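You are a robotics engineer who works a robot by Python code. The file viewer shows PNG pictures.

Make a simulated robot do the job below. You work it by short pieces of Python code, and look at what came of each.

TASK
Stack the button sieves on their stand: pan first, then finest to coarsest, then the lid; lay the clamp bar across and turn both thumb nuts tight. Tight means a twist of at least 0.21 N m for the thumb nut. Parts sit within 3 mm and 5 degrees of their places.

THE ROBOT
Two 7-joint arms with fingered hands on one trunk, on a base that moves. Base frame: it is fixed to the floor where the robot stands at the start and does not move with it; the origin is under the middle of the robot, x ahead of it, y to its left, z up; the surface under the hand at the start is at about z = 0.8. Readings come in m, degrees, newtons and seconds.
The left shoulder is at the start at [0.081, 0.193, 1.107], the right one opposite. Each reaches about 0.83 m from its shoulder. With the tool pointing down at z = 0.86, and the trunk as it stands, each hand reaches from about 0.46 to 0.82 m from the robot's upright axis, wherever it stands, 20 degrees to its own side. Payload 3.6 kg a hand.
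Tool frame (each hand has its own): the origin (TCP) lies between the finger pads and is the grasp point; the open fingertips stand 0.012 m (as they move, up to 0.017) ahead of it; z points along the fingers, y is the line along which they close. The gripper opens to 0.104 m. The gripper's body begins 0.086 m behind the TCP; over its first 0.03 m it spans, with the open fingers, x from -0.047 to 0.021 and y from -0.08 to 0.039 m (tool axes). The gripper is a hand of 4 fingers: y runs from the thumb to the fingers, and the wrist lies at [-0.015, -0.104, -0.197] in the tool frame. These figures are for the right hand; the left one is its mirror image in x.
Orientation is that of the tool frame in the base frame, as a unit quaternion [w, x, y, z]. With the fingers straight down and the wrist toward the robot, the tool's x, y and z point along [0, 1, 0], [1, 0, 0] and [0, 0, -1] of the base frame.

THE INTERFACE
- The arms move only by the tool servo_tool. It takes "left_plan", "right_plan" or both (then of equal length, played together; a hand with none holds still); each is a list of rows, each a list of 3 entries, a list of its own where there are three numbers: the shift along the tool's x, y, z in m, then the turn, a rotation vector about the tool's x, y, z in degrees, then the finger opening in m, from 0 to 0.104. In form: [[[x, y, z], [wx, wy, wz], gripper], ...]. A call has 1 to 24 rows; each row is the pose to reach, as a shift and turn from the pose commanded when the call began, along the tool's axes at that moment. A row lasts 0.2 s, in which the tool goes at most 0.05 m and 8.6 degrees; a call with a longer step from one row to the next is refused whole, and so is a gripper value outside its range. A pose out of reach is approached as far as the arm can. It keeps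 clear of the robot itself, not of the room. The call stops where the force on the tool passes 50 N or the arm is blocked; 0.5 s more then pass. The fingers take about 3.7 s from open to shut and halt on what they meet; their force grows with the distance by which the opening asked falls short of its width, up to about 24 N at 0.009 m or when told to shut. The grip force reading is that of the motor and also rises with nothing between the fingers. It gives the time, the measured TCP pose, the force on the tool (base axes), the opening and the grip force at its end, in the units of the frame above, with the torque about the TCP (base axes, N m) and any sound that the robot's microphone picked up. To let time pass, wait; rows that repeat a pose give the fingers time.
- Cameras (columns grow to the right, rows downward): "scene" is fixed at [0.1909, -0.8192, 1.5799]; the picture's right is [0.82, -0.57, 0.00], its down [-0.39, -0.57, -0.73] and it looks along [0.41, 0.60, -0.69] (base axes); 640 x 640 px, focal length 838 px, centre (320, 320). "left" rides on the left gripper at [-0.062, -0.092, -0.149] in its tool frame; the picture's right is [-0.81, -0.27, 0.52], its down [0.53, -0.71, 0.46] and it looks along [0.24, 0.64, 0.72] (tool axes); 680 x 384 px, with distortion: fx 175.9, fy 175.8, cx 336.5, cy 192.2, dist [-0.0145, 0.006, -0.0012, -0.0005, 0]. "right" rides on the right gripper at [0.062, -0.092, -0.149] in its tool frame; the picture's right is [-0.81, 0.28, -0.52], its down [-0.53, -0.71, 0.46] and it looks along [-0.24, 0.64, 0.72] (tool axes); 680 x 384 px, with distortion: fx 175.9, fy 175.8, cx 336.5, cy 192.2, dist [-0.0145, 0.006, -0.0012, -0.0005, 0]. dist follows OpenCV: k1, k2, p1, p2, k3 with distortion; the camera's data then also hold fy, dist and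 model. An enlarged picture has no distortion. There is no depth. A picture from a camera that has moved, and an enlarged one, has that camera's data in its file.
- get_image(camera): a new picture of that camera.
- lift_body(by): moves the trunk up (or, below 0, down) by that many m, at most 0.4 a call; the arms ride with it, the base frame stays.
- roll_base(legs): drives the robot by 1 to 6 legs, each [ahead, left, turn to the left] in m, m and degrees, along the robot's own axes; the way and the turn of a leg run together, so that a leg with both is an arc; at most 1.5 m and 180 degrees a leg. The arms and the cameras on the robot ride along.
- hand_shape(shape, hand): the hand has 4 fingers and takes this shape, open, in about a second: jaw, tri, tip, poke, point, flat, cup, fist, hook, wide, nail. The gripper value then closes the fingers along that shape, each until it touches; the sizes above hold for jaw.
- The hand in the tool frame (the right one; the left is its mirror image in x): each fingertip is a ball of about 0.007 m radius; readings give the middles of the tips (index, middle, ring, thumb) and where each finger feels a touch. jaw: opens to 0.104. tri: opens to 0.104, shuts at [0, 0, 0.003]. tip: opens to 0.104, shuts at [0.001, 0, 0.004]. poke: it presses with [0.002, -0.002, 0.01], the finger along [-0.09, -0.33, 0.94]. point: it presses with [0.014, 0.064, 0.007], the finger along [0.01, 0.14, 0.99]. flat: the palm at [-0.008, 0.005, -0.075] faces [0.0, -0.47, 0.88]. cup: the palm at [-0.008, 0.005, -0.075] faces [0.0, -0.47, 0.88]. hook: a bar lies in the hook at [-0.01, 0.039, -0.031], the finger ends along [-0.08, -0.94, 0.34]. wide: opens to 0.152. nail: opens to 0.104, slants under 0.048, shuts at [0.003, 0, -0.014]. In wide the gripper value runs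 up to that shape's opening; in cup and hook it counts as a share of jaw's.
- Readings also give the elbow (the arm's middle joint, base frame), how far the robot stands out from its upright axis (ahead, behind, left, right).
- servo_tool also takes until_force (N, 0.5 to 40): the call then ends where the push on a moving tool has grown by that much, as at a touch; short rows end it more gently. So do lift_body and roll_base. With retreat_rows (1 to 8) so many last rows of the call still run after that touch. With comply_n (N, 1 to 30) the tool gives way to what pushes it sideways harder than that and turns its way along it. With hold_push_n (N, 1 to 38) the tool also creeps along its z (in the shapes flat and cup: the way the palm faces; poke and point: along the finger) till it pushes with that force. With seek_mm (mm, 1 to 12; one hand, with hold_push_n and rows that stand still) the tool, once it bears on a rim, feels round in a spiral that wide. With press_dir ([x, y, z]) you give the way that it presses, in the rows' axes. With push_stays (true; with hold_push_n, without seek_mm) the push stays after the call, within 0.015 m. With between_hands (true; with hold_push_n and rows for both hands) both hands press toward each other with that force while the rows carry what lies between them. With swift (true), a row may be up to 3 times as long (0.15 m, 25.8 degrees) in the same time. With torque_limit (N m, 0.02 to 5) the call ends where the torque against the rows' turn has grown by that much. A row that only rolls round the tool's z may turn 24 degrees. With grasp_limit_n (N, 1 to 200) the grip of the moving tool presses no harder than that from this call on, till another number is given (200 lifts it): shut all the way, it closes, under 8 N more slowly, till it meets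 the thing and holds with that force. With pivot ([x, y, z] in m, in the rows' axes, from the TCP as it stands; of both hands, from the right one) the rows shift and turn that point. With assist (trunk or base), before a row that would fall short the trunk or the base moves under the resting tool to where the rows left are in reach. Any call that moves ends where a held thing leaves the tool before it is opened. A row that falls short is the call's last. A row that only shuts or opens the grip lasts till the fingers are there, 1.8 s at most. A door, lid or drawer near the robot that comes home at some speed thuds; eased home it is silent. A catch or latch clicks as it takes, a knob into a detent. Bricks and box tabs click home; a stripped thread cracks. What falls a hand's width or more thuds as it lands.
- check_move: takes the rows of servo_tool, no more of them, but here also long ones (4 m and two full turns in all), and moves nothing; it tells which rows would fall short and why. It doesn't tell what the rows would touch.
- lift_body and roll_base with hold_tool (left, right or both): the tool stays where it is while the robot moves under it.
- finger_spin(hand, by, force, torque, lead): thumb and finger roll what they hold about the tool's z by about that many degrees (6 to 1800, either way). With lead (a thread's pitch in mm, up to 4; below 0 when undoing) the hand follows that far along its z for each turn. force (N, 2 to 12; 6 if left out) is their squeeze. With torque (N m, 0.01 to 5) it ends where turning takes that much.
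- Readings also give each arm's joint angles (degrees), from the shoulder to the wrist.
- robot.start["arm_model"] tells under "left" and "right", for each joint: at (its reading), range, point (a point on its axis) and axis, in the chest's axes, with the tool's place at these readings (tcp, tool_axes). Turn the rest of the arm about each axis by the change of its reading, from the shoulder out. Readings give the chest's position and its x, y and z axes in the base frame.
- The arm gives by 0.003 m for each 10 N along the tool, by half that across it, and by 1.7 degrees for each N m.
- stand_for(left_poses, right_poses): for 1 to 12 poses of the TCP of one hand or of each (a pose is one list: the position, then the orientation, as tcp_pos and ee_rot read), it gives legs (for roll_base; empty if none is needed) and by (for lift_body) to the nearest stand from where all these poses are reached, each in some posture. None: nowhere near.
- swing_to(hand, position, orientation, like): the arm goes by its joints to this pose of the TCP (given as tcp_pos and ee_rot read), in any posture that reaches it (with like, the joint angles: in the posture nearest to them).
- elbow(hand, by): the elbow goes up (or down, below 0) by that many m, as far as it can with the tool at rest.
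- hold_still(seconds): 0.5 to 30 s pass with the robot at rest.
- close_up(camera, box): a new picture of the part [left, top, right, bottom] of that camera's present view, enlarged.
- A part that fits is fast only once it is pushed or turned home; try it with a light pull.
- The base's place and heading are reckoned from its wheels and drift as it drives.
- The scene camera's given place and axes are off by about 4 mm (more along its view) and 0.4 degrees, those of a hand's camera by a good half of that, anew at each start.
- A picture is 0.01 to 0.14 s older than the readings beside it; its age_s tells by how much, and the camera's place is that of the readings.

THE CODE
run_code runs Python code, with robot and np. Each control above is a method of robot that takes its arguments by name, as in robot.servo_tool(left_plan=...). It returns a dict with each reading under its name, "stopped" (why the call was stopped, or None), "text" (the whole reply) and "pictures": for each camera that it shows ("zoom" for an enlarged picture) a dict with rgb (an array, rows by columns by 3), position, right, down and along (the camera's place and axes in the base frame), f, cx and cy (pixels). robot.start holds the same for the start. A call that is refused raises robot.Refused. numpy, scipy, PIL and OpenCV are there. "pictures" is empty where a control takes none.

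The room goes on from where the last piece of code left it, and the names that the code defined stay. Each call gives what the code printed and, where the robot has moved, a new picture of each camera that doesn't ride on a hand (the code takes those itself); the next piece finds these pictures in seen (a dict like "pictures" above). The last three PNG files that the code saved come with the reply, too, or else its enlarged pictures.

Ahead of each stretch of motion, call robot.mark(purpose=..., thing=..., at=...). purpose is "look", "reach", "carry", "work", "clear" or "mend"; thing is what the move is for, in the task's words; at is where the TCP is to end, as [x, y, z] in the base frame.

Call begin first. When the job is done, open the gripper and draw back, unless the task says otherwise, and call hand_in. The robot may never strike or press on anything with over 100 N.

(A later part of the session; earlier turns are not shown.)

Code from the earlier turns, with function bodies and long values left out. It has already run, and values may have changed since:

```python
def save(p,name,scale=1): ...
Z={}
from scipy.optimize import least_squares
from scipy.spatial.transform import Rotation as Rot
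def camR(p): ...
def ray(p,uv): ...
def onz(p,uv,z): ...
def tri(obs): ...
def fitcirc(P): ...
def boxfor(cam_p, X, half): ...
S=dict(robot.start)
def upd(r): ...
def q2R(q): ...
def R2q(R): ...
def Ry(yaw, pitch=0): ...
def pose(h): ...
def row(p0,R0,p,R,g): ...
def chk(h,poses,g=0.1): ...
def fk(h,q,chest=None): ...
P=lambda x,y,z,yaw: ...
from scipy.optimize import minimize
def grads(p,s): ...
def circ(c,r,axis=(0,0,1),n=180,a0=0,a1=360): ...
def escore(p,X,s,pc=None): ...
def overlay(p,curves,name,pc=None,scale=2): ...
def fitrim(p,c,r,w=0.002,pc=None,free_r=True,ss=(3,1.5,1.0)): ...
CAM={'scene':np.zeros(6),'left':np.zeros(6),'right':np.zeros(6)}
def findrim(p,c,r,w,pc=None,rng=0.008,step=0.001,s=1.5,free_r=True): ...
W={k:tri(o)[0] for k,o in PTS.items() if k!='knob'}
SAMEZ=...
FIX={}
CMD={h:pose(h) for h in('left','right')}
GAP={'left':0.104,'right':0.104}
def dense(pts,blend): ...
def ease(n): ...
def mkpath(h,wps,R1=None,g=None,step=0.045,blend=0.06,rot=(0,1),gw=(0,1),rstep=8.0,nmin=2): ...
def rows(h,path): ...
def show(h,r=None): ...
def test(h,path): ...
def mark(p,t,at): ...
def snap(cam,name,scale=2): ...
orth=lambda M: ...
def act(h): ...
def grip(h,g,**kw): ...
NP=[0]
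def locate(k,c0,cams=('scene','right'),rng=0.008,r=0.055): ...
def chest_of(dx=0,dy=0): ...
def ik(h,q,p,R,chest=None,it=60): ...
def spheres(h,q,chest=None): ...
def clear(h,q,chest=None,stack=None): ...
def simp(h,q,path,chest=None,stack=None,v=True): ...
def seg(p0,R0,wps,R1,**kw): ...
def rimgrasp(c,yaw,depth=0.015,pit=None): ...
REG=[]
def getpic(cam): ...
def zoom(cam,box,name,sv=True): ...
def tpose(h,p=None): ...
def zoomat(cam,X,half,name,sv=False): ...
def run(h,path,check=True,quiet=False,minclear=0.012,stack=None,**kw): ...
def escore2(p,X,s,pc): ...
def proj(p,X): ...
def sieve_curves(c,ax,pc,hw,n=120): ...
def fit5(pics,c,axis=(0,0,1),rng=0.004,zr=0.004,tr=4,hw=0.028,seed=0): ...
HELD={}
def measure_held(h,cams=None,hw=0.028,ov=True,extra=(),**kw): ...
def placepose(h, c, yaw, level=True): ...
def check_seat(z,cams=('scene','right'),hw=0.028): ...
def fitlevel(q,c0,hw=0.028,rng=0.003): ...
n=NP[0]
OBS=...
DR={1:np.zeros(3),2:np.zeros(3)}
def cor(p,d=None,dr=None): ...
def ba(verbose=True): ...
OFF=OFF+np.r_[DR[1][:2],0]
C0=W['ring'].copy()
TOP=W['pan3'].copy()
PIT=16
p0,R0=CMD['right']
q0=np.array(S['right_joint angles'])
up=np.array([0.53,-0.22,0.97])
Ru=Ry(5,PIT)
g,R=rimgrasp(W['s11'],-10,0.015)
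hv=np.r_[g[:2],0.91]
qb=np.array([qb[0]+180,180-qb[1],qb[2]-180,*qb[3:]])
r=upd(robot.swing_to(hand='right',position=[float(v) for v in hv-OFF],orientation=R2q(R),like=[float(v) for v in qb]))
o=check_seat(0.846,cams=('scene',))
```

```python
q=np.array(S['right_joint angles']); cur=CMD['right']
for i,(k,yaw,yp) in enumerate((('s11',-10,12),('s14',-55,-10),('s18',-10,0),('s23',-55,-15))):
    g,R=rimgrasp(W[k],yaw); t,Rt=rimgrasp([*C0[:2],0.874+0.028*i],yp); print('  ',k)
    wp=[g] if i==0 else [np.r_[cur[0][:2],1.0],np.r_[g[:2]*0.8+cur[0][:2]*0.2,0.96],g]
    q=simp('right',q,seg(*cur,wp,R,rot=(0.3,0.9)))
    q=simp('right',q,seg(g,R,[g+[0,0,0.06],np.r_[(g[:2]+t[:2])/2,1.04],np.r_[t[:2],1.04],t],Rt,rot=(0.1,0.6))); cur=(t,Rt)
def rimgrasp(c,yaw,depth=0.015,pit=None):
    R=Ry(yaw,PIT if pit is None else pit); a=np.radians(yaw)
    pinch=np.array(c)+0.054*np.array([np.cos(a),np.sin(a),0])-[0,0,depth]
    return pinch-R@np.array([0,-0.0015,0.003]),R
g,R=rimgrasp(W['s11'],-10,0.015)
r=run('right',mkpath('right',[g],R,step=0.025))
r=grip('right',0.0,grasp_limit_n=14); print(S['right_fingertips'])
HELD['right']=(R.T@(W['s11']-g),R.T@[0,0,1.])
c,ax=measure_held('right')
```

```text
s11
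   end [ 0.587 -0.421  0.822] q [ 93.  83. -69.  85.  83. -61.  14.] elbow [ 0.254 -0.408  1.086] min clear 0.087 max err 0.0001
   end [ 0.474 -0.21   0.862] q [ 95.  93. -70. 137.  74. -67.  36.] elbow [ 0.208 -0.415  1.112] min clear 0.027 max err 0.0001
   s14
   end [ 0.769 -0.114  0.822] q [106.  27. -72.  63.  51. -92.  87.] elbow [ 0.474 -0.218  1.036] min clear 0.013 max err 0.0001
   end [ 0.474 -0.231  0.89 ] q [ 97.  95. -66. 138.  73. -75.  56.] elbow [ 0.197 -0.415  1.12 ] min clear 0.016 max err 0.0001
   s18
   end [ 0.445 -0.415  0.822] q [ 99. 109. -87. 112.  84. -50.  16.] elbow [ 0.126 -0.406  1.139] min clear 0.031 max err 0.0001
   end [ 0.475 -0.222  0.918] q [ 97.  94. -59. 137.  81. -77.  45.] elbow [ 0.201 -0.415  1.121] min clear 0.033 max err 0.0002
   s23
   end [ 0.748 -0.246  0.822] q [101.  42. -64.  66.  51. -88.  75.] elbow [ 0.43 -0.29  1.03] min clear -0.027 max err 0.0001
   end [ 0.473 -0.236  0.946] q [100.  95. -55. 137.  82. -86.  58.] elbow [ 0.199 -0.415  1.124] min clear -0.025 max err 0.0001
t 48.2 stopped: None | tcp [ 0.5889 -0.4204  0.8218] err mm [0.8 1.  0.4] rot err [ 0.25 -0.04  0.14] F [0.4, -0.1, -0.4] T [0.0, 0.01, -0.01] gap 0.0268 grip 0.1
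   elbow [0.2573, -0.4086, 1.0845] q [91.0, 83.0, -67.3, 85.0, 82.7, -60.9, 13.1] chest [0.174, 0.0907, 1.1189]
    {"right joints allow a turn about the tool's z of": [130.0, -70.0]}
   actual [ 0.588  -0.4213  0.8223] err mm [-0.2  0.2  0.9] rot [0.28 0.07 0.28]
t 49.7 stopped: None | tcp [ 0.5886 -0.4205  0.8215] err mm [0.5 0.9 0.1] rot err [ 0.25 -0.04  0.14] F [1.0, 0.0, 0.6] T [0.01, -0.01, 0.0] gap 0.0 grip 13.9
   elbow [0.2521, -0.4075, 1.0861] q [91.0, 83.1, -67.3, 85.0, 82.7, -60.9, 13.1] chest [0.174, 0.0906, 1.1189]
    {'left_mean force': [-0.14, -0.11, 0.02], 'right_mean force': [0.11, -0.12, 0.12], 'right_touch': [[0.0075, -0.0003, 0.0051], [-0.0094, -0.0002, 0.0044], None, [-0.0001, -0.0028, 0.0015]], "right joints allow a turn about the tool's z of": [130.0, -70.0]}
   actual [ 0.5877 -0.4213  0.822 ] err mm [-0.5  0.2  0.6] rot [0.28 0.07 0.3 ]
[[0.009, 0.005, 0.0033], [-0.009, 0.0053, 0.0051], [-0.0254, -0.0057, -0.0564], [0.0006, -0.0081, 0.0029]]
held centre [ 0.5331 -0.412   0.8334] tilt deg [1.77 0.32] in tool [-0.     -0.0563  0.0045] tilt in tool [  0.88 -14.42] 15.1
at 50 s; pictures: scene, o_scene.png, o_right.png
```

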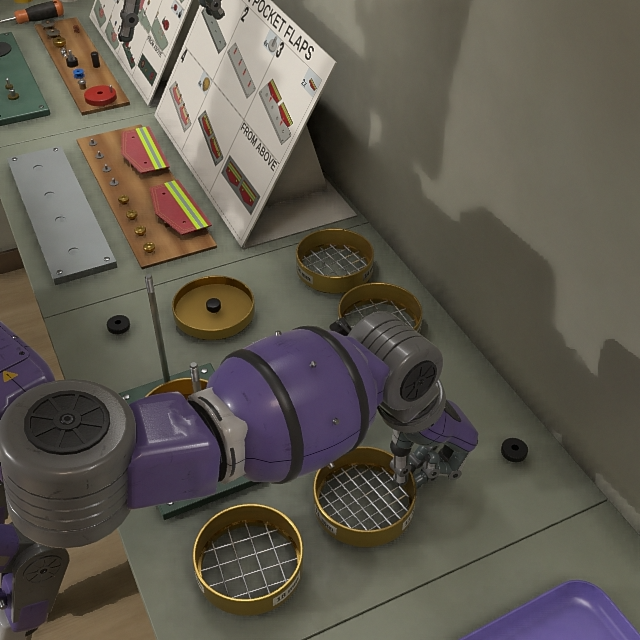

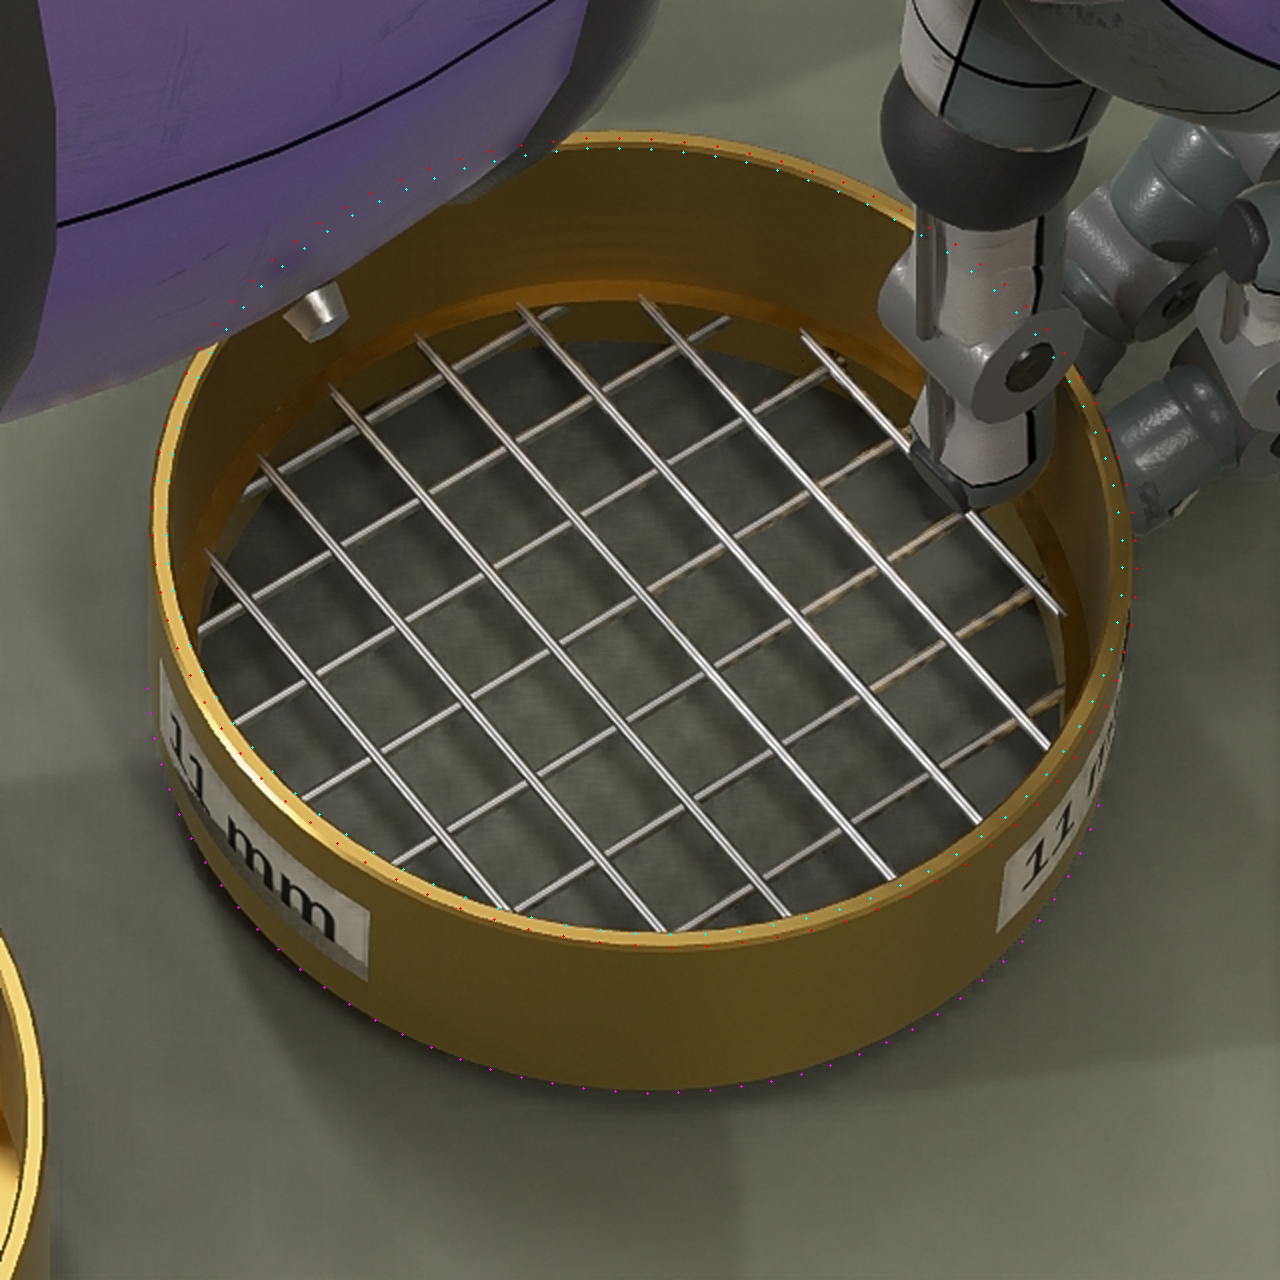

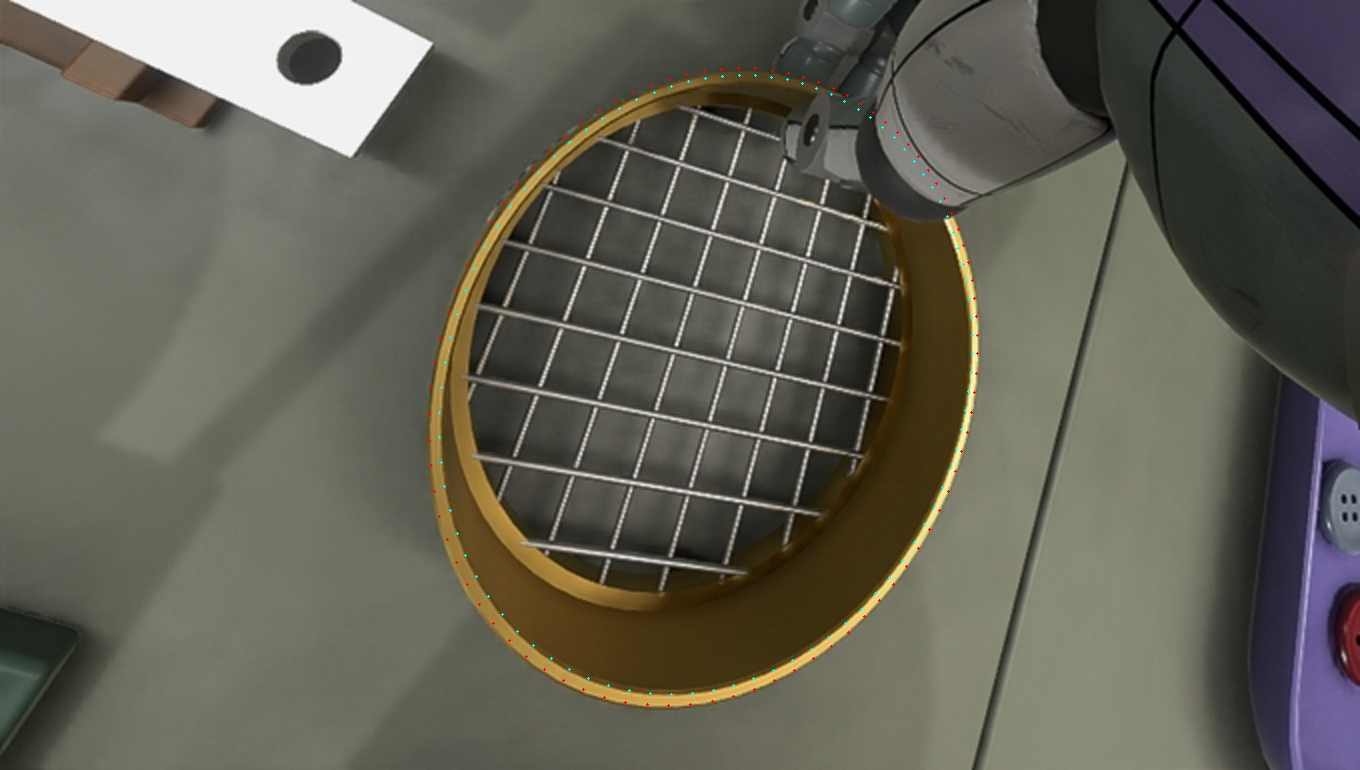

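```python
import matplotlib; matplotlib.use('Agg'); import matplotlib.pyplot as plt
fig,axs=plt.subplots(2,4,figsize=(18,9))
for j,(n_,k) in enumerate((('r1a','s23'),('right_21','s11'),('zB','s18'),('zC','s11'))):
    q=Z[n_]; pc=cor(q); c,_,sc=fitlevel(q,W[k].copy()); print(n_,(c-W[k])*1000)
    rs=np.arange(0.051,0.057,0.0001)
    for a0 in (0,90,180,270): axs[0,j].plot(rs*1000,[escore2(q,circ(c,r_,n=40,a0=a0,a1=a0+90),0.6,pc) for r_ in rs],label=str(a0))
    axs[0,j].legend(); axs[0,j].grid()
    rs=np.arange(0.046,0.057,0.00025); zs=np.arange(0.022,0.038,0.0004)
    axs[1,j].imshow([[escore2(q,circ(c-[0,0,z],r_),0.8,pc) for r_ in rs] for z in zs],extent=[46,57,38,22])
plt.savefig('prof.png',dpi=70)
```

```text
Traceback (most recent call last):
  File "code45", line 2, in <module>
    import matplotlib; matplotlib.use('Agg'); import matplotlib.pyplot as plt
    ^^^^^^^^^^^^^^^^^
ModuleNotFoundError: No module named 'matplotlib'
at 50 s; pictures: none, as the robot has not moved
```

```python
from scipy.signal import find_peaks
from scipy.ndimage import maximum_filter
for j,(n_,k) in enumerate((('r1a','s23'),('right_21','s11'),('zB','s18'),('zC','s11'),('right_%d'%NP[0],'s11'))):
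    q=Z[n_]; pc=cor(q); c,_,sc=fitlevel(q,W[k].copy()); print(n_,(c-W[k])*1000)
    rs=np.arange(0.051,0.057,0.0001)
    for a0 in (0,90,180,270):
        y=np.array([escore2(q,circ(c,r_,n=40,a0=a0,a1=a0+90),0.6,pc) for r_ in rs]); print('   ',a0,[(round(float(rs[i]*1000),1),round(float(y[i]),1)) for i in find_peaks(y,prominence=0.25)[0]])
    rs=np.arange(0.046,0.057,0.00025); zs=np.arange(0.022,0.038,0.0004)
    M=np.array([[escore2(q,circ(c-[0,0,z],r_),0.8,pc) for r_ in rs] for z in zs]); I=np.argwhere(M==maximum_filter(M,5))
    print('   ',sorted([(round(float(M[a,b]),2),round(float(rs[b]*1000),1),round(float(zs[a]*1000),1)) for a,b in I],reverse=True)[:5])
```

```text
r1a [ 0.8387 -0.8158  0.    ]
    0 [(52.6, 3.3), (54.7, 3.1)]
    90 [(53.5, 6.0), (55.1, 5.9)]
    180 [(52.1, 4.3), (52.9, 3.9), (54.3, 4.7)]
    270 [(51.8, 3.9), (53.4, 4.1)]
    [(3.29, 48.8, 27.6), (3.17, 52.0, 32.0), (3.14, 49.0, 34.4), (3.12, 54.3, 37.6), (3.08, 52.8, 34.0)]
right_21 [0.0477 0.0222 0.    ]
    0 [(53.1, 5.2), (54.6, 5.3)]
    90 [(53.3, 5.6), (54.9, 4.8)]
    180 [(53.1, 6.4), (54.8, 5.8)]
    270 [(52.7, 3.9), (54.5, 3.9)]
    [(4.26, 49.8, 26.8), (3.52, 49.5, 33.6), (3.25, 49.2, 37.6), (3.22, 53.8, 37.6), (3.2, 53.8, 36.4)]
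zB [ 0.7539 -0.22    0.    ]
    0 [(51.5, 3.1), (52.5, 3.6), (54.2, 3.6)]
    90 [(53.6, 5.0), (55.1, 4.2)]
    180 [(53.2, 4.2), (55.0, 3.8), (55.8, 2.5)]
    270 [(51.5, 2.8), (52.2, 4.6), (53.8, 4.9)]
    [(2.34, 50.5, 27.6), (2.08, 48.5, 24.8), (2.01, 53.3, 32.0), (1.99, 54.3, 33.6), (1.98, 51.5, 29.2)]
zC [ 0.7672 -0.3031  0.    ]
    0 [(52.3, 3.2), (54.4, 2.5)]
    90 [(53.5, 5.3), (55.1, 4.7)]
    180 [(53.3, 3.7), (55.0, 3.5), (55.8, 2.0)]
    270 [(52.2, 4.4), (53.7, 3.3)]
    [(2.36, 50.5, 36.0), (2.28, 53.3, 31.2), (2.2, 48.5, 25.2), (2.08, 48.2, 32.4), (2.07, 50.8, 28.0)]
right_23 [-0.1893 -0.305   0.    ]
    0 [(52.0, 2.7), (52.6, 4.0), (54.2, 4.0)]
    90 [(53.2, 3.7), (55.1, 3.3)]
    180 [(53.5, 6.0), (55.1, 5.2)]
    270 [(52.5, 3.2), (54.9, 3.5)]
    [(3.29, 49.2, 24.8), (3.06, 48.8, 32.4), (3.01, 50.5, 35.6), (2.96, 48.5, 34.8), (2.81, 52.0, 37.6)]
at 50 s; pictures: none, as the robot has not moved
```

```python
RO,RI=0.05465,0.0530
def sieve_curves(c,ax,pc,hw,n=120):
    d=pc['position']-c; az=np.degrees(np.arctan2(d[1],d[0])); hd=np.linalg.norm(d-(d@ax)*ax)
    out=[(circ(c,RO,ax,n),1),(circ(c,RI,ax,n),1)]
    if hd>0.08 and hw:
        ha=np.degrees(np.arccos(0.055/hd))-3; out.append((circ(c-hw*ax,0.055,ax,n//2,az-ha,az+ha),0.7))
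    if LEDGE[0]:
        ha=100 if hd>0.2 else (150 if hd>0.07 else 179)
        out.append((circ(c-LEDGE[2]*ax,LEDGE[1],ax,n,az+180-ha,az+180+ha),1.0))
    return out
LEDGE=[False,0.0496,0.0268]
for j,(n_,k) in enumerate((('r1a','s23'),('right_21','s11'),('zB','s18'),('zC','s11'),('right_%d'%NP[0],'s11'),('scene_%d'%NP[0],'s11'))):
    q=Z[n_]; pc=cor(q); c,_,sc=fitlevel(q,W[k].copy(),hw=0); print(n_,(c-W[k])*1000,sc)
    d=pc['position']-c; az=np.degrees(np.arctan2(d[1],d[0])); ha=100 if q['cam']=='scene' else 170
    rs=np.arange(0.047,0.052,0.0001); zs=np.arange(0.024,0.036,0.0002)
    M=np.array([[escore2(q,circ(c-[0,0,z],r_,a0=az+180-ha,a1=az+180+ha),0.8,pc) for r_ in rs] for z in zs]); I=np.argwhere(M==maximum_filter(M,7))
    print('   ',sorted([(round(float(M[a,b]),2),round(float(rs[b]*1000),1),round(float(zs[a]*1000),1)) for a,b in I],reverse=True)[:4])
    if q['cam']=='scene':
        y=[escore2(q,circ(c-[0,0,z],0.055,a0=az-70,a1=az+70),0.8,pc) for z in zs]; print('    wall',zs[np.argmax(y)])
```

```text
r1a [ 0.626  -0.3999  0.    ] 8.571487796458218
    [(3.62, 49.0, 25.4), (3.13, 49.3, 33.8), (3.04, 51.9, 25.8), (2.95, 51.9, 32.6)]
right_21 [-0.2207  0.2388  0.    ] 11.263859671109508
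    [(4.45, 49.5, 26.0), (3.41, 49.5, 34.0), (2.61, 51.7, 35.8), (2.57, 47.0, 35.2)]
zB [0.0015 0.0212 0.    ] 11.047504272780813
    [(3.85, 49.3, 25.6), (2.53, 49.6, 34.2), (2.51, 51.0, 28.6), (2.33, 51.9, 24.8)]
    wall 0.027799999999999978
zC [ 0.1817 -0.0006  0.    ] 9.233774174933096
    [(3.7, 49.2, 25.6), (2.77, 47.2, 31.0), (2.72, 49.7, 35.8), (2.72, 49.4, 34.0)]
    wall 0.027999999999999976
right_23 [-0.7004 -0.5212  0.    ] 9.417066760052482
    [(3.49, 49.4, 25.8), (3.18, 49.3, 33.8), (2.87, 49.5, 29.4), (2.51, 47.9, 31.4)]
scene_23 [ 0.2088 -0.0212  0.    ] 7.017763832760476
    [(2.83, 49.3, 33.8), (2.68, 47.5, 31.4), (2.62, 49.3, 25.8), (1.83, 49.7, 29.0)]
    wall 0.027999999999999976
at 50 s; pictures: none, as the robot has not moved
```

```python
def sieve_curves(c,ax,pc,hw,n=120):
    d=pc['position']-c; az=np.degrees(np.arctan2(d[1],d[0])); hd=np.linalg.norm(d-(d@ax)*ax)
    out=[(circ(c,RO,ax,n),1),(circ(c,RI,ax,n),1)]
    if hd>0.08 and hw:
        ha=np.degrees(np.arccos(0.055/hd))-3; out.append((circ(c-hw*ax,0.055,ax,n//2,az-ha,az+ha),0.7))
    if LEDGE[0]:
        ha=85 if hd>0.2 else 170
        out.append((circ(c-0.0258*ax,0.04935,ax,n,az+180-ha,az+180+ha),1.0))
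        ha=65 if hd>0.2 else 130
        out.append((circ(c-0.0339*ax,0.0494,ax,n,az+180-ha,az+180+ha),0.7))
    return out
LEDGE[0]=True
c,ax=measure_held('right',ov=False)
p0,R0=CMD['right']
t,Rt=placepose('right',[*TOP[:2],0.874],12)
mark('carry','11 mm sieve',t)
r=run('right',[(p0+[0,0,z],R0,0.0) for z in (0.004,0.014,0.028,0.04,0.045)],check=False); print(S['right_fingertips'])
c,ax=measure_held('right',rng=0.005,zr=0.007,tr=7)
```

```text
held centre [ 0.5326 -0.4121  0.8347] tilt deg [ 0.24 -0.08] in tool [-0.0002 -0.0572  0.0034] tilt in tool [  0.22 -15.87] 26.9
t 51.3 stopped: None | tcp [ 0.5873 -0.4211  0.8665] err mm [-0.8  0.3  0.1] rot err [ 0.08 -0.18  0.16] F [0.0, -0.6, -1.2] T [0.0, -0.1, 0.02] gap 0.0001 grip 14.3
   elbow [0.2517, -0.411, 1.094] q [94.3, 84.3, -63.5, 86.7, 82.8, -68.0, 13.0] chest [0.1741, 0.0905, 1.1189]
    {'right_touch': [[0.0075, 0.0001, 0.0053], [-0.009, 0.0014, 0.0061], None, [0.0002, -0.0032, 0.0002]], "right joints allow a turn about the tool's z of": [140.0, -70.0]}
   actual [ 0.5877 -0.4226  0.8676] err mm [-0.4 -1.1  1.1] rot [-0.01 -0.09  0.39]
[[0.0088, 0.0038, 0.0036], [-0.0096, 0.0051, 0.0027], [-0.0253, -0.005, -0.0664], [0.0006, -0.0081, 0.0029]]
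held centre [ 0.5316 -0.4113  0.8781] tilt deg [-2.79  1.65] in tool [ 0.0017 -0.0579  0.0056] tilt in tool [  1.17 -18.93] 25.0
at 51 s; pictures: scene, o_scene.png, o_right.png
```

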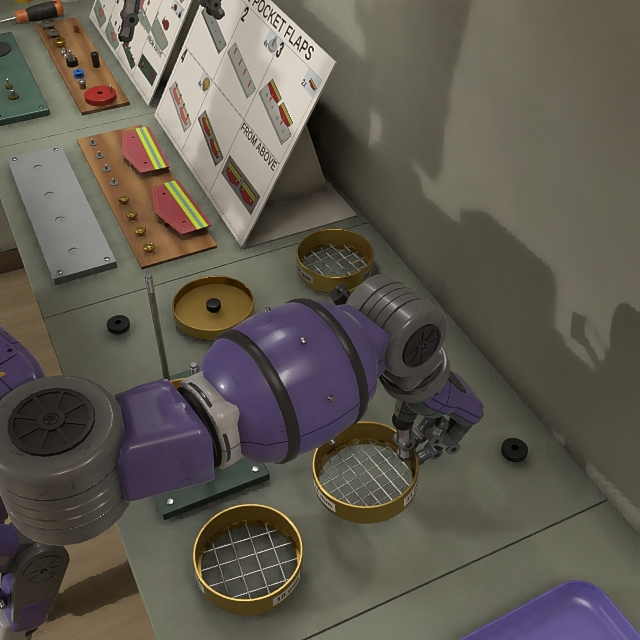

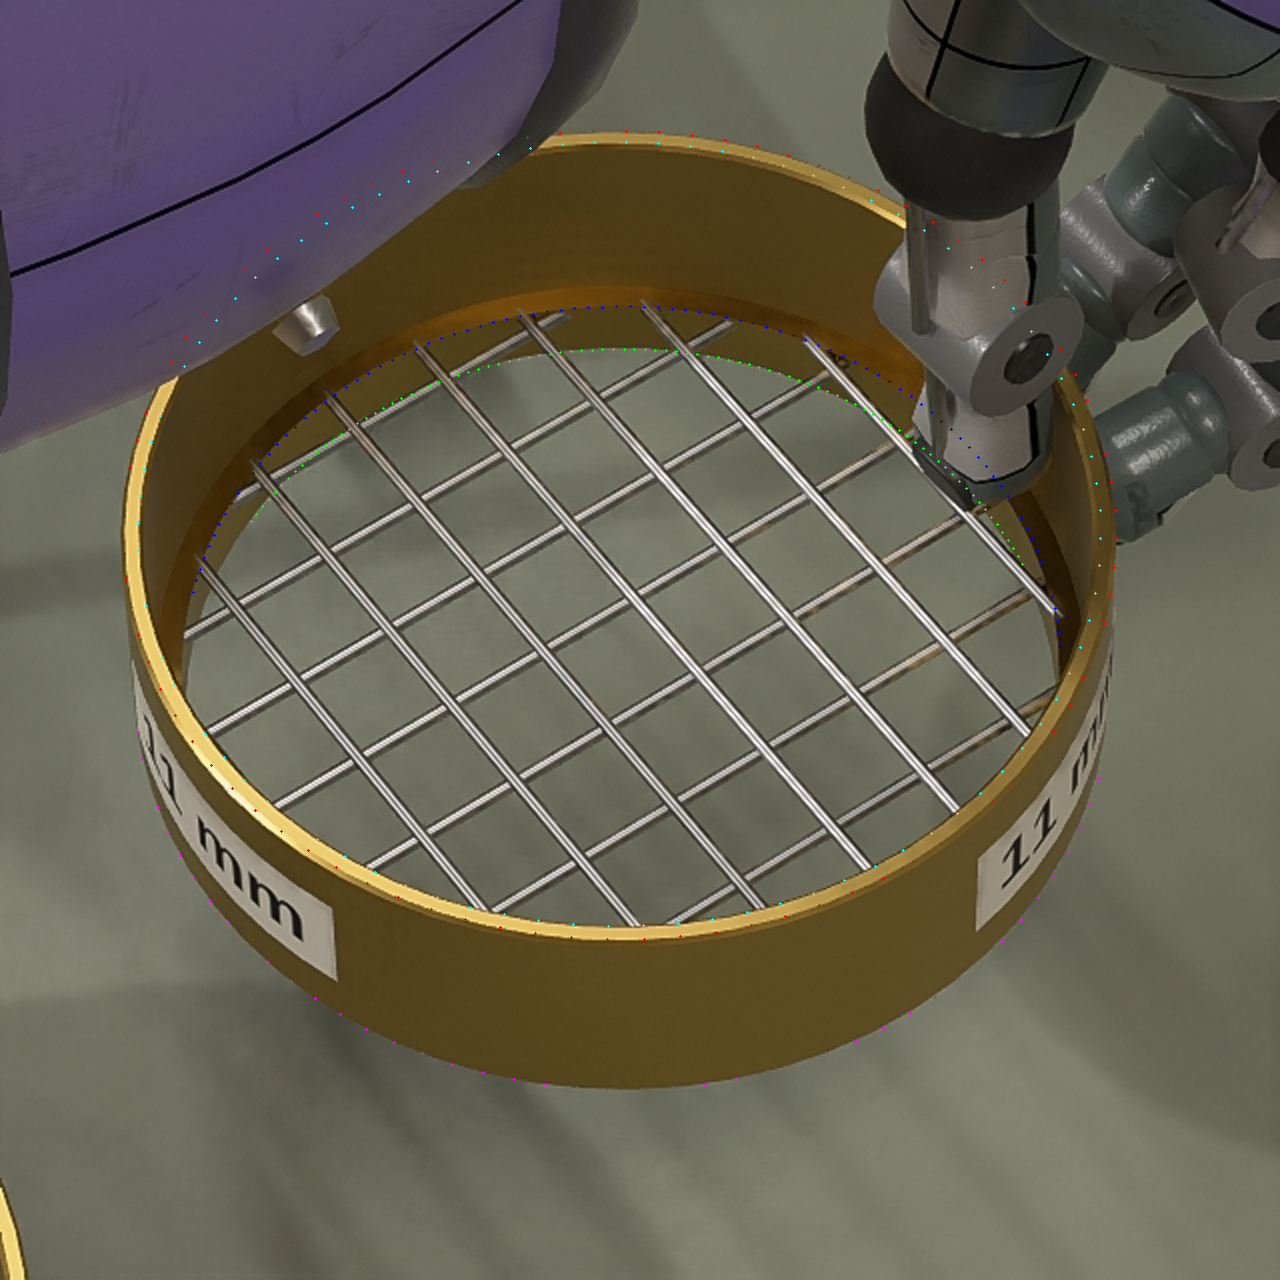

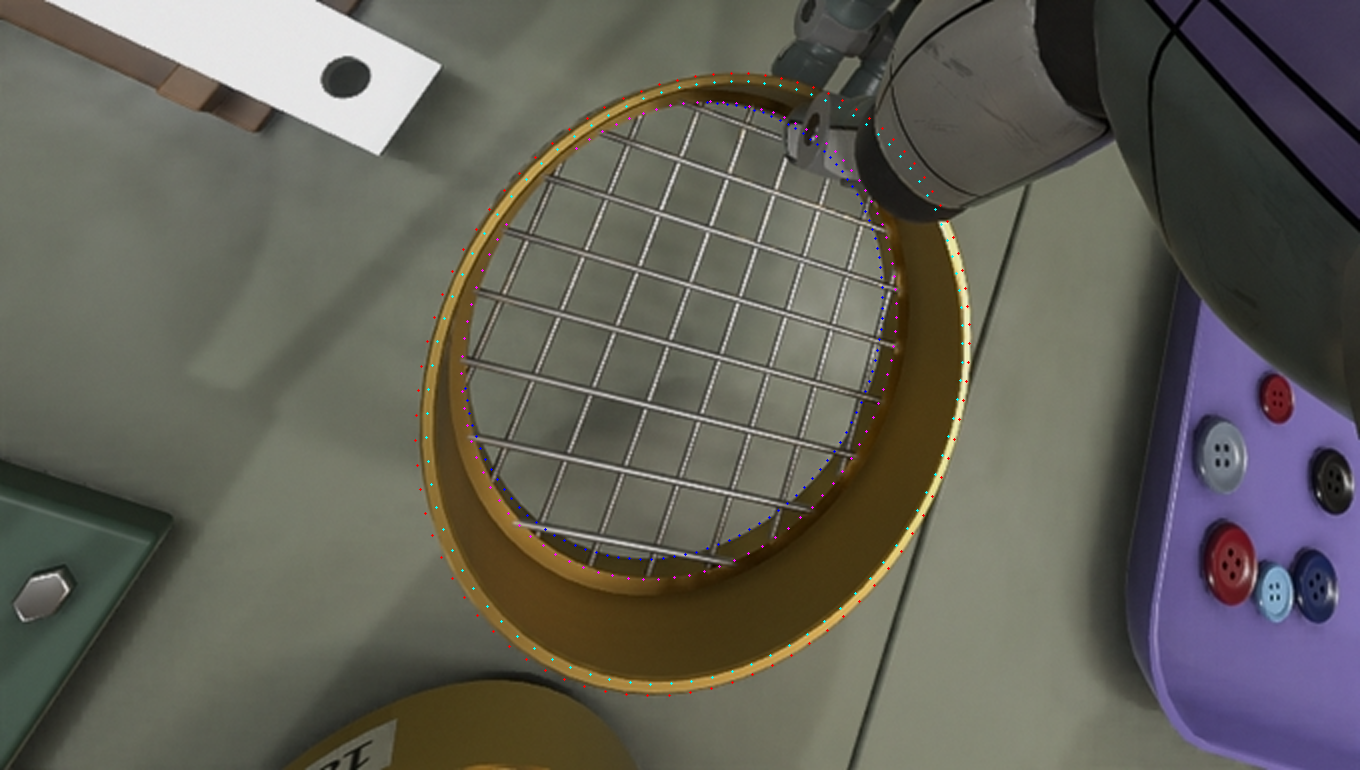

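```python
ang=np.arctan2(*(W['bolt_nl']+W['bolt_fl']-W['bolt_nr']-W['bolt_fr'])[:2]); print(np.degrees(ang))
nrm=np.array([np.cos(ang),-np.sin(ang),0]); lat=np.array([np.sin(ang),np.cos(ang),0])
def plate_lines(a,b):
    c=np.r_[C0[:2],0.8115]
    return [c-nrm*a+np.outer(np.linspace(0.03,0.09,40),lat), c+lat*b+np.outer(np.linspace(-0.058,-0.015,40),nrm)]
def plate_ab(q,a0=0.0625,b0=0.095):
    pc=cor(q); ds=np.arange(-0.003,0.003,0.0001)
    ya=[escore2(q,plate_lines(a0+d,b0)[0],1.0,pc) for d in ds]; yb=[escore2(q,plate_lines(a0,b0+d)[1],1.0,pc) for d in ds]
    return np.array([a0+ds[np.argmax(ya)],b0+ds[np.argmax(yb)]]),(round(float(max(ya)),1),round(float(max(yb)),1))
for m in(16,17,18,19): print(m,plate_ab(Z['right_%d'%m]))
LEDGE[0]=False
for n_ in('scene_19','right_19'): print(fitlevel(Z[n_],TOP.copy()))
LEDGE[0]=True
def carry_path(h,ztop,yaw,zover=1.055,hover=0.016,step=0.04):
    p0,R0=CMD[h]
    ov_,Rt=placepose(h,[*TOP[:2],zover],yaw); hv,_=placepose(h,[*TOP[:2],ztop+hover],yaw)
    return mkpath(h,[np.r_[p0[:2],max(p0[2]+0.04,0.89)],np.r_[(p0*0.6+ov_*0.4)[:2],ov_[2]+0.012],ov_+[0,0,0.005],hv],Rt,step=step,blend=0.045,rot=(0.08,0.6))
def rodgap(h,pth):
    P=np.array([p+R@HELD[h][0] for p,R,_ in pth]); P=np.vstack([np.linspace(a,b,6) for a,b in zip(P[:-1],P[1:])])
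    return min(np.hypot(max(0,np.linalg.norm((c-W[k])[:2])-0.059),max(0,c[2]-0.034-W[k][2])) for c in P for k in('rodL_top','rodR_top'))
pth=carry_path('right',0.874,12); print(len(pth),rodgap('right',pth)); print(np.array([p+R@HELD['right'][0] for p,R,_ in pth]))
```

```text
8.962060940463367
16 (array([0.0627, 0.0948]), (2.8, 3.3))
17 (array([0.0618, 0.095 ]), (2.7, 3.5))
18 (array([0.0614, 0.0948]), (2.7, 3.5))
19 (array([0.0615, 0.0942]), (2.7, 3.4))
(array([ 0.4193, -0.2212,  0.846 ]), array([0., 0., 1.]), np.float64(7.393149891940447))
(array([ 0.4195, -0.2225,  0.846 ]), array([0., 0., 1.]), np.float64(10.349149363893018))
15 0.010795636803574163
[[ 0.5319 -0.4095  0.8892]
 [ 0.5294 -0.4048  0.9159]
 [ 0.5209 -0.3933  0.952 ]
 [ 0.5103 -0.3777  0.9857]
 [ 0.5    -0.3621  1.0193]
 [ 0.488  -0.3432  1.0498]
 [ 0.4709 -0.3144  1.0639]
 [ 0.4526 -0.283   1.0633]
 [ 0.4342 -0.2504  1.0605]
 [ 0.4204 -0.2249  1.0364]
 [ 0.4188 -0.2219  0.9973]
 [ 0.4188 -0.2219  0.9578]
 [ 0.4188 -0.2219  0.9211]
 [ 0.4188 -0.2219  0.8985]
 [ 0.4188 -0.2219  0.89  ]]
at 51 s; pictures: none, as the robot has not moved
```

```python
TOP=np.array([0.4193,-0.2212,0.846]); AB=np.array([0.0619,0.0954])
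pth=carry_path('right',0.874,12,zover=1.065,step=0.036); print(len(pth),rodgap('right',pth))
r=run('right',pth); print(S['right_fingertips'])
def fit_xy(q,c0,ax,hw=0.028,rng=0.003):
    pc=cor(q)
    f=lambda x,s,n=120:-sum(w*escore2(q,X,s,pc) for X,w in sieve_curves(c0+np.r_[x,0]/1000,ax,pc,hw,n))
    g_=np.arange(-rng*1000,rng*1000+.1,0.5); x=np.array(min(((f(np.array([a,b]),1.5,60),a,b) for a in g_ for b in g_))[1:])
    o=minimize(f,x,args=(0.8,),method='Nelder-Mead',options=dict(initial_simplex=np.vstack([x,x+np.eye(2)*0.3]),xatol=0.02))
    return c0+np.r_[o.x,0]/1000,-o.fun
def align(h='right',rng=0.005,tr=5):
    p,R=tpose(h); c0=p+R@HELD[h][0]; NP[0]+=1
    qh=zoomat(h,c0,0.075,'%s_%d'%(h,NP[0])); qs=zoomat('scene',c0-[0,0,0.01],0.072,'scene_%d'%NP[0])
    c,ax,sc=max((fit5([qh],c0,R@HELD[h][1],rng=rng,zr=0.004,tr=tr,seed=s_) for s_ in(0,1)),key=lambda o:o[2])
    HELD[h]=(R.T@(c-p),R.T@ax)
    ab,s2=plate_ab(qh); sh=nrm*(ab[0]-AB[0])-lat*(ab[1]-AB[1])
    cs,s3=fit_xy(qs,c,ax)
    print('in tool',HELD[h][0],np.degrees(np.arcsin(HELD[h][1][:2])).round(1),'tilt',np.degrees(ax[:2]).round(1),'scores',round(sc,1),s2,round(s3,1))
    sk=lambda c:((c-0.034*ax-TOP)*1000).round(1)
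    print('skirt off: hand raw',sk(c),'hand registered',sk(c+sh),'scene',sk(cs))
    overlay(qh,[X for X,_ in sieve_curves(c,ax,cor(qh),0.028,90)]+[np.vstack(plate_lines(*ab)),circ(TOP-sh,RO,n=90)],'o_hand.png',pc=cor(qh))
    overlay(qs,[X for X,_ in sieve_curves(cs,ax,cor(qs),0.028,90)]+[circ(TOP,RO,n=90)],'o_scene.png',pc=cor(qs))
    return (c+sh+cs)/2,ax
c,ax=align()
```

```text
17 0.012417316235904238
t 55.1 stopped: None | tcp [ 0.4746 -0.2093  0.8787] err mm [-0.4  1.6  2.2] rot err [0.17 0.28 0.15] F [0.1, -0.5, -2.0] T [0.03, -0.07, 0.0] gap 0.0 grip 14.3
   elbow [0.2159, -0.4149, 1.1075] q [93.0, 91.2, -63.4, 134.4, 80.0, -71.9, 33.2] chest [0.1741, 0.0906, 1.1186]
    {'right_touch': [[0.0071, 0.0002, 0.0055], [-0.009, 0.0007, 0.0058], None, [-0.0001, -0.0035, -0.0003]], "right joints allow a turn about the tool's z of": [130.0, -200.0]}
   actual [ 0.4753 -0.2111  0.8782] err mm [ 0.3 -0.2  1.7] rot [0.16 0.1  0.29]
[[0.008, 0.0036, 0.0038], [-0.0096, 0.0051, 0.0027], [-0.0253, -0.005, -0.0664], [-0.0016, -0.0083, 0.0031]]
in tool [-0.0004 -0.0574  0.0058] [  0.7 -18.1] tilt [ 1.  -0.5] scores 14.2 (2.8, 3.1) 9.1
skirt off: hand raw [ 0.6 -2.2 11.4] hand registered [-0.1 -1.6 11.4] scene [ 0.5 -2.3 11.4]
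at 55 s; pictures: scene, o_hand.png, o_scene.png
```

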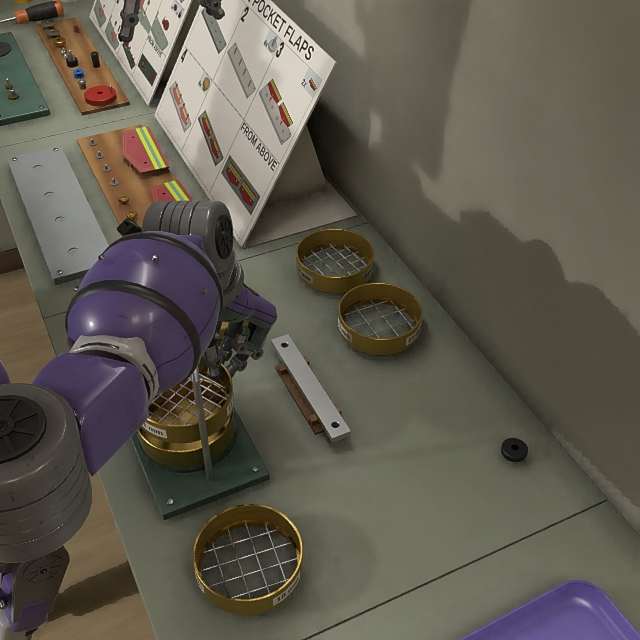

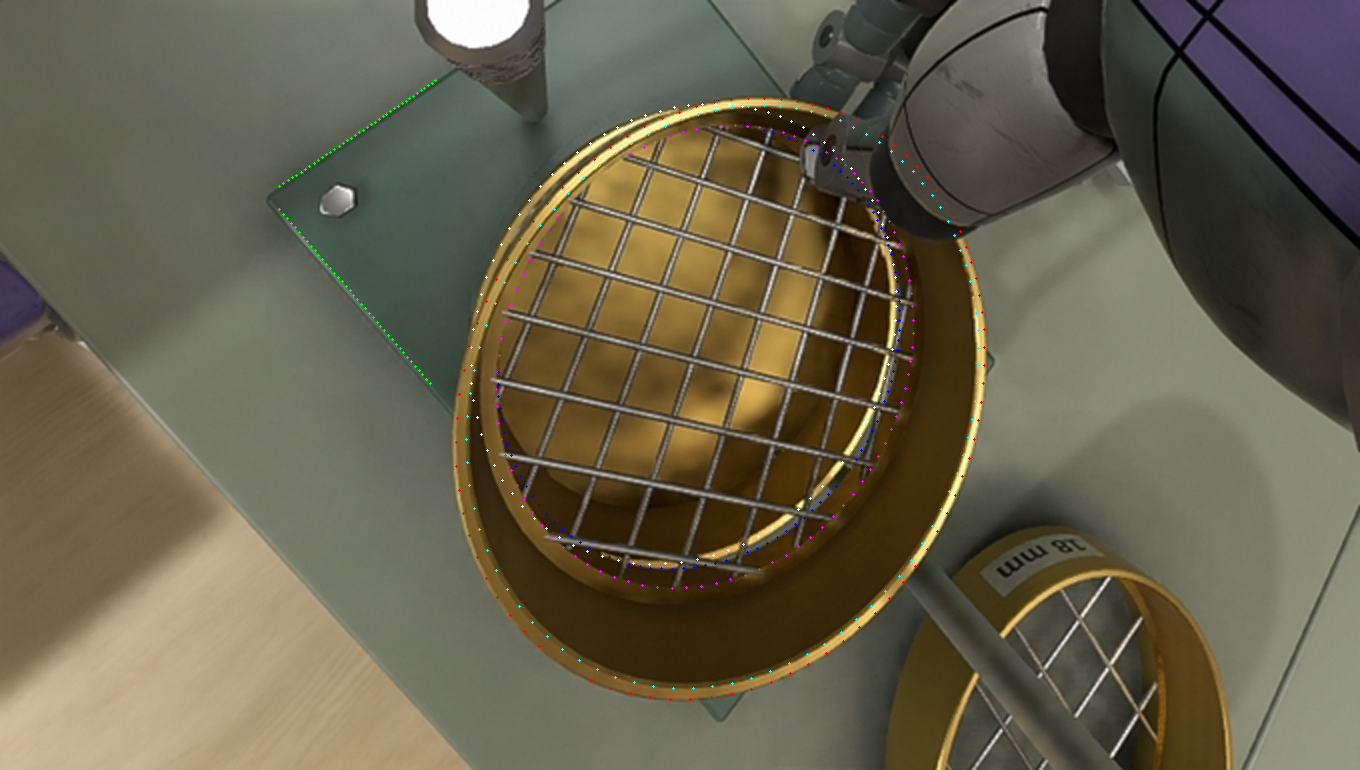

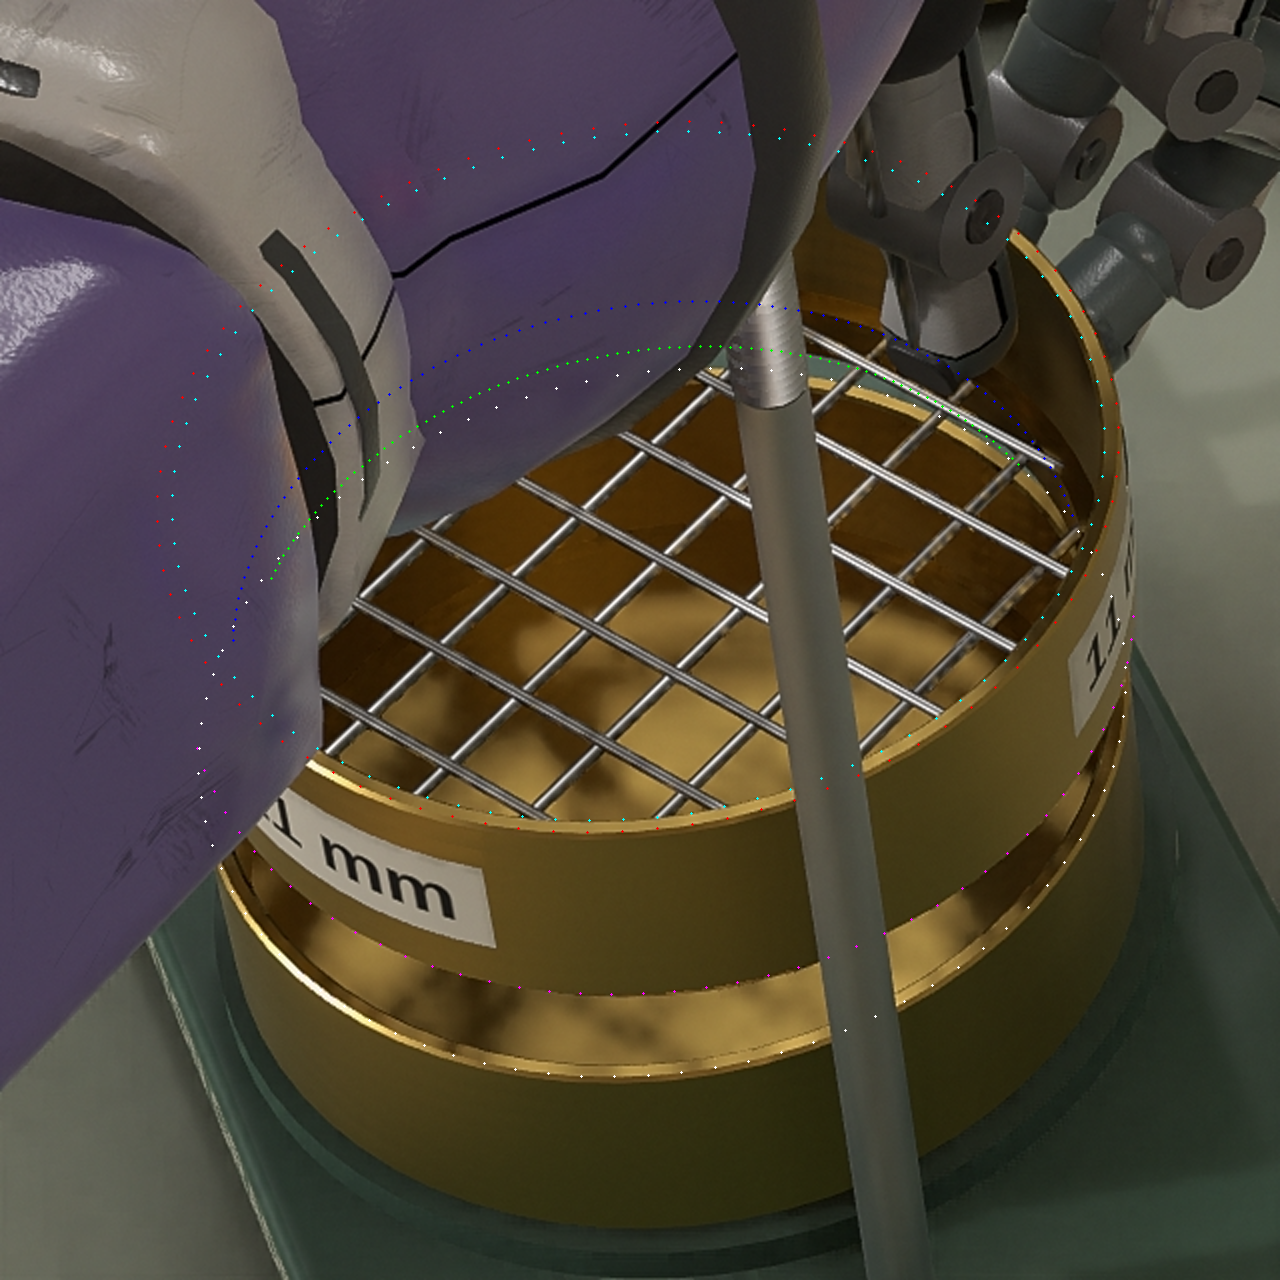

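```python
def seat(c,ax,h='right',extra=0.0008,H=0.034):
    off=c-H*ax-TOP; p0,R0=CMD[h]; d=np.r_[-off[:2],0]; dz=off[2]+0.006+extra
    pth=[(p0+d*a+[0,0,-dz*z],R0,GAP[h]) for a,z in((0.6,0.12),(1,0.32),(1,0.52),(1,0.7),(1,0.87),(1,1))]
    return run(h,pth,check=False)
r=seat(c,ax); c,ax=align()
```

```text
t 56.8 stopped: None | tcp [ 0.4741 -0.2077  0.8604] err mm [-0.7  1.2  2.1] rot err [0.04 0.1  0.25] F [0.6, -0.5, 4.5] T [0.02, -0.08, 0.0] gap 0.0001 grip 14.6
   elbow [0.2232, -0.4135, 1.1076] q [90.8, 90.6, -64.9, 134.5, 76.7, -69.4, 34.5] chest [0.1739, 0.0907, 1.1187]
    {'right_touch': [[0.0068, -0.001, 0.0052], [-0.0084, 0.0003, 0.006], None, [-0.0009, -0.004, 0.0004]], "right joints allow a turn about the tool's z of": [130.0, -210.0]}
   actual [ 0.475  -0.2073  0.86  ] err mm [0.2 1.6 1.7] rot [0.03 0.1  0.28]
in tool [-0.0042 -0.06    0.0078] [ -3.  -21.2] tilt [-1.3 -4.6] scores 13.5 (2.9, 3.2) 6.6
skirt off: hand raw [-0.5 -0.2 -7.8] hand registered [-0.8 -0.2 -7.8] scene [ 2.6 -3.6 -7.8]
at 57 s; pictures: scene, o_hand.png, o_scene.png
```

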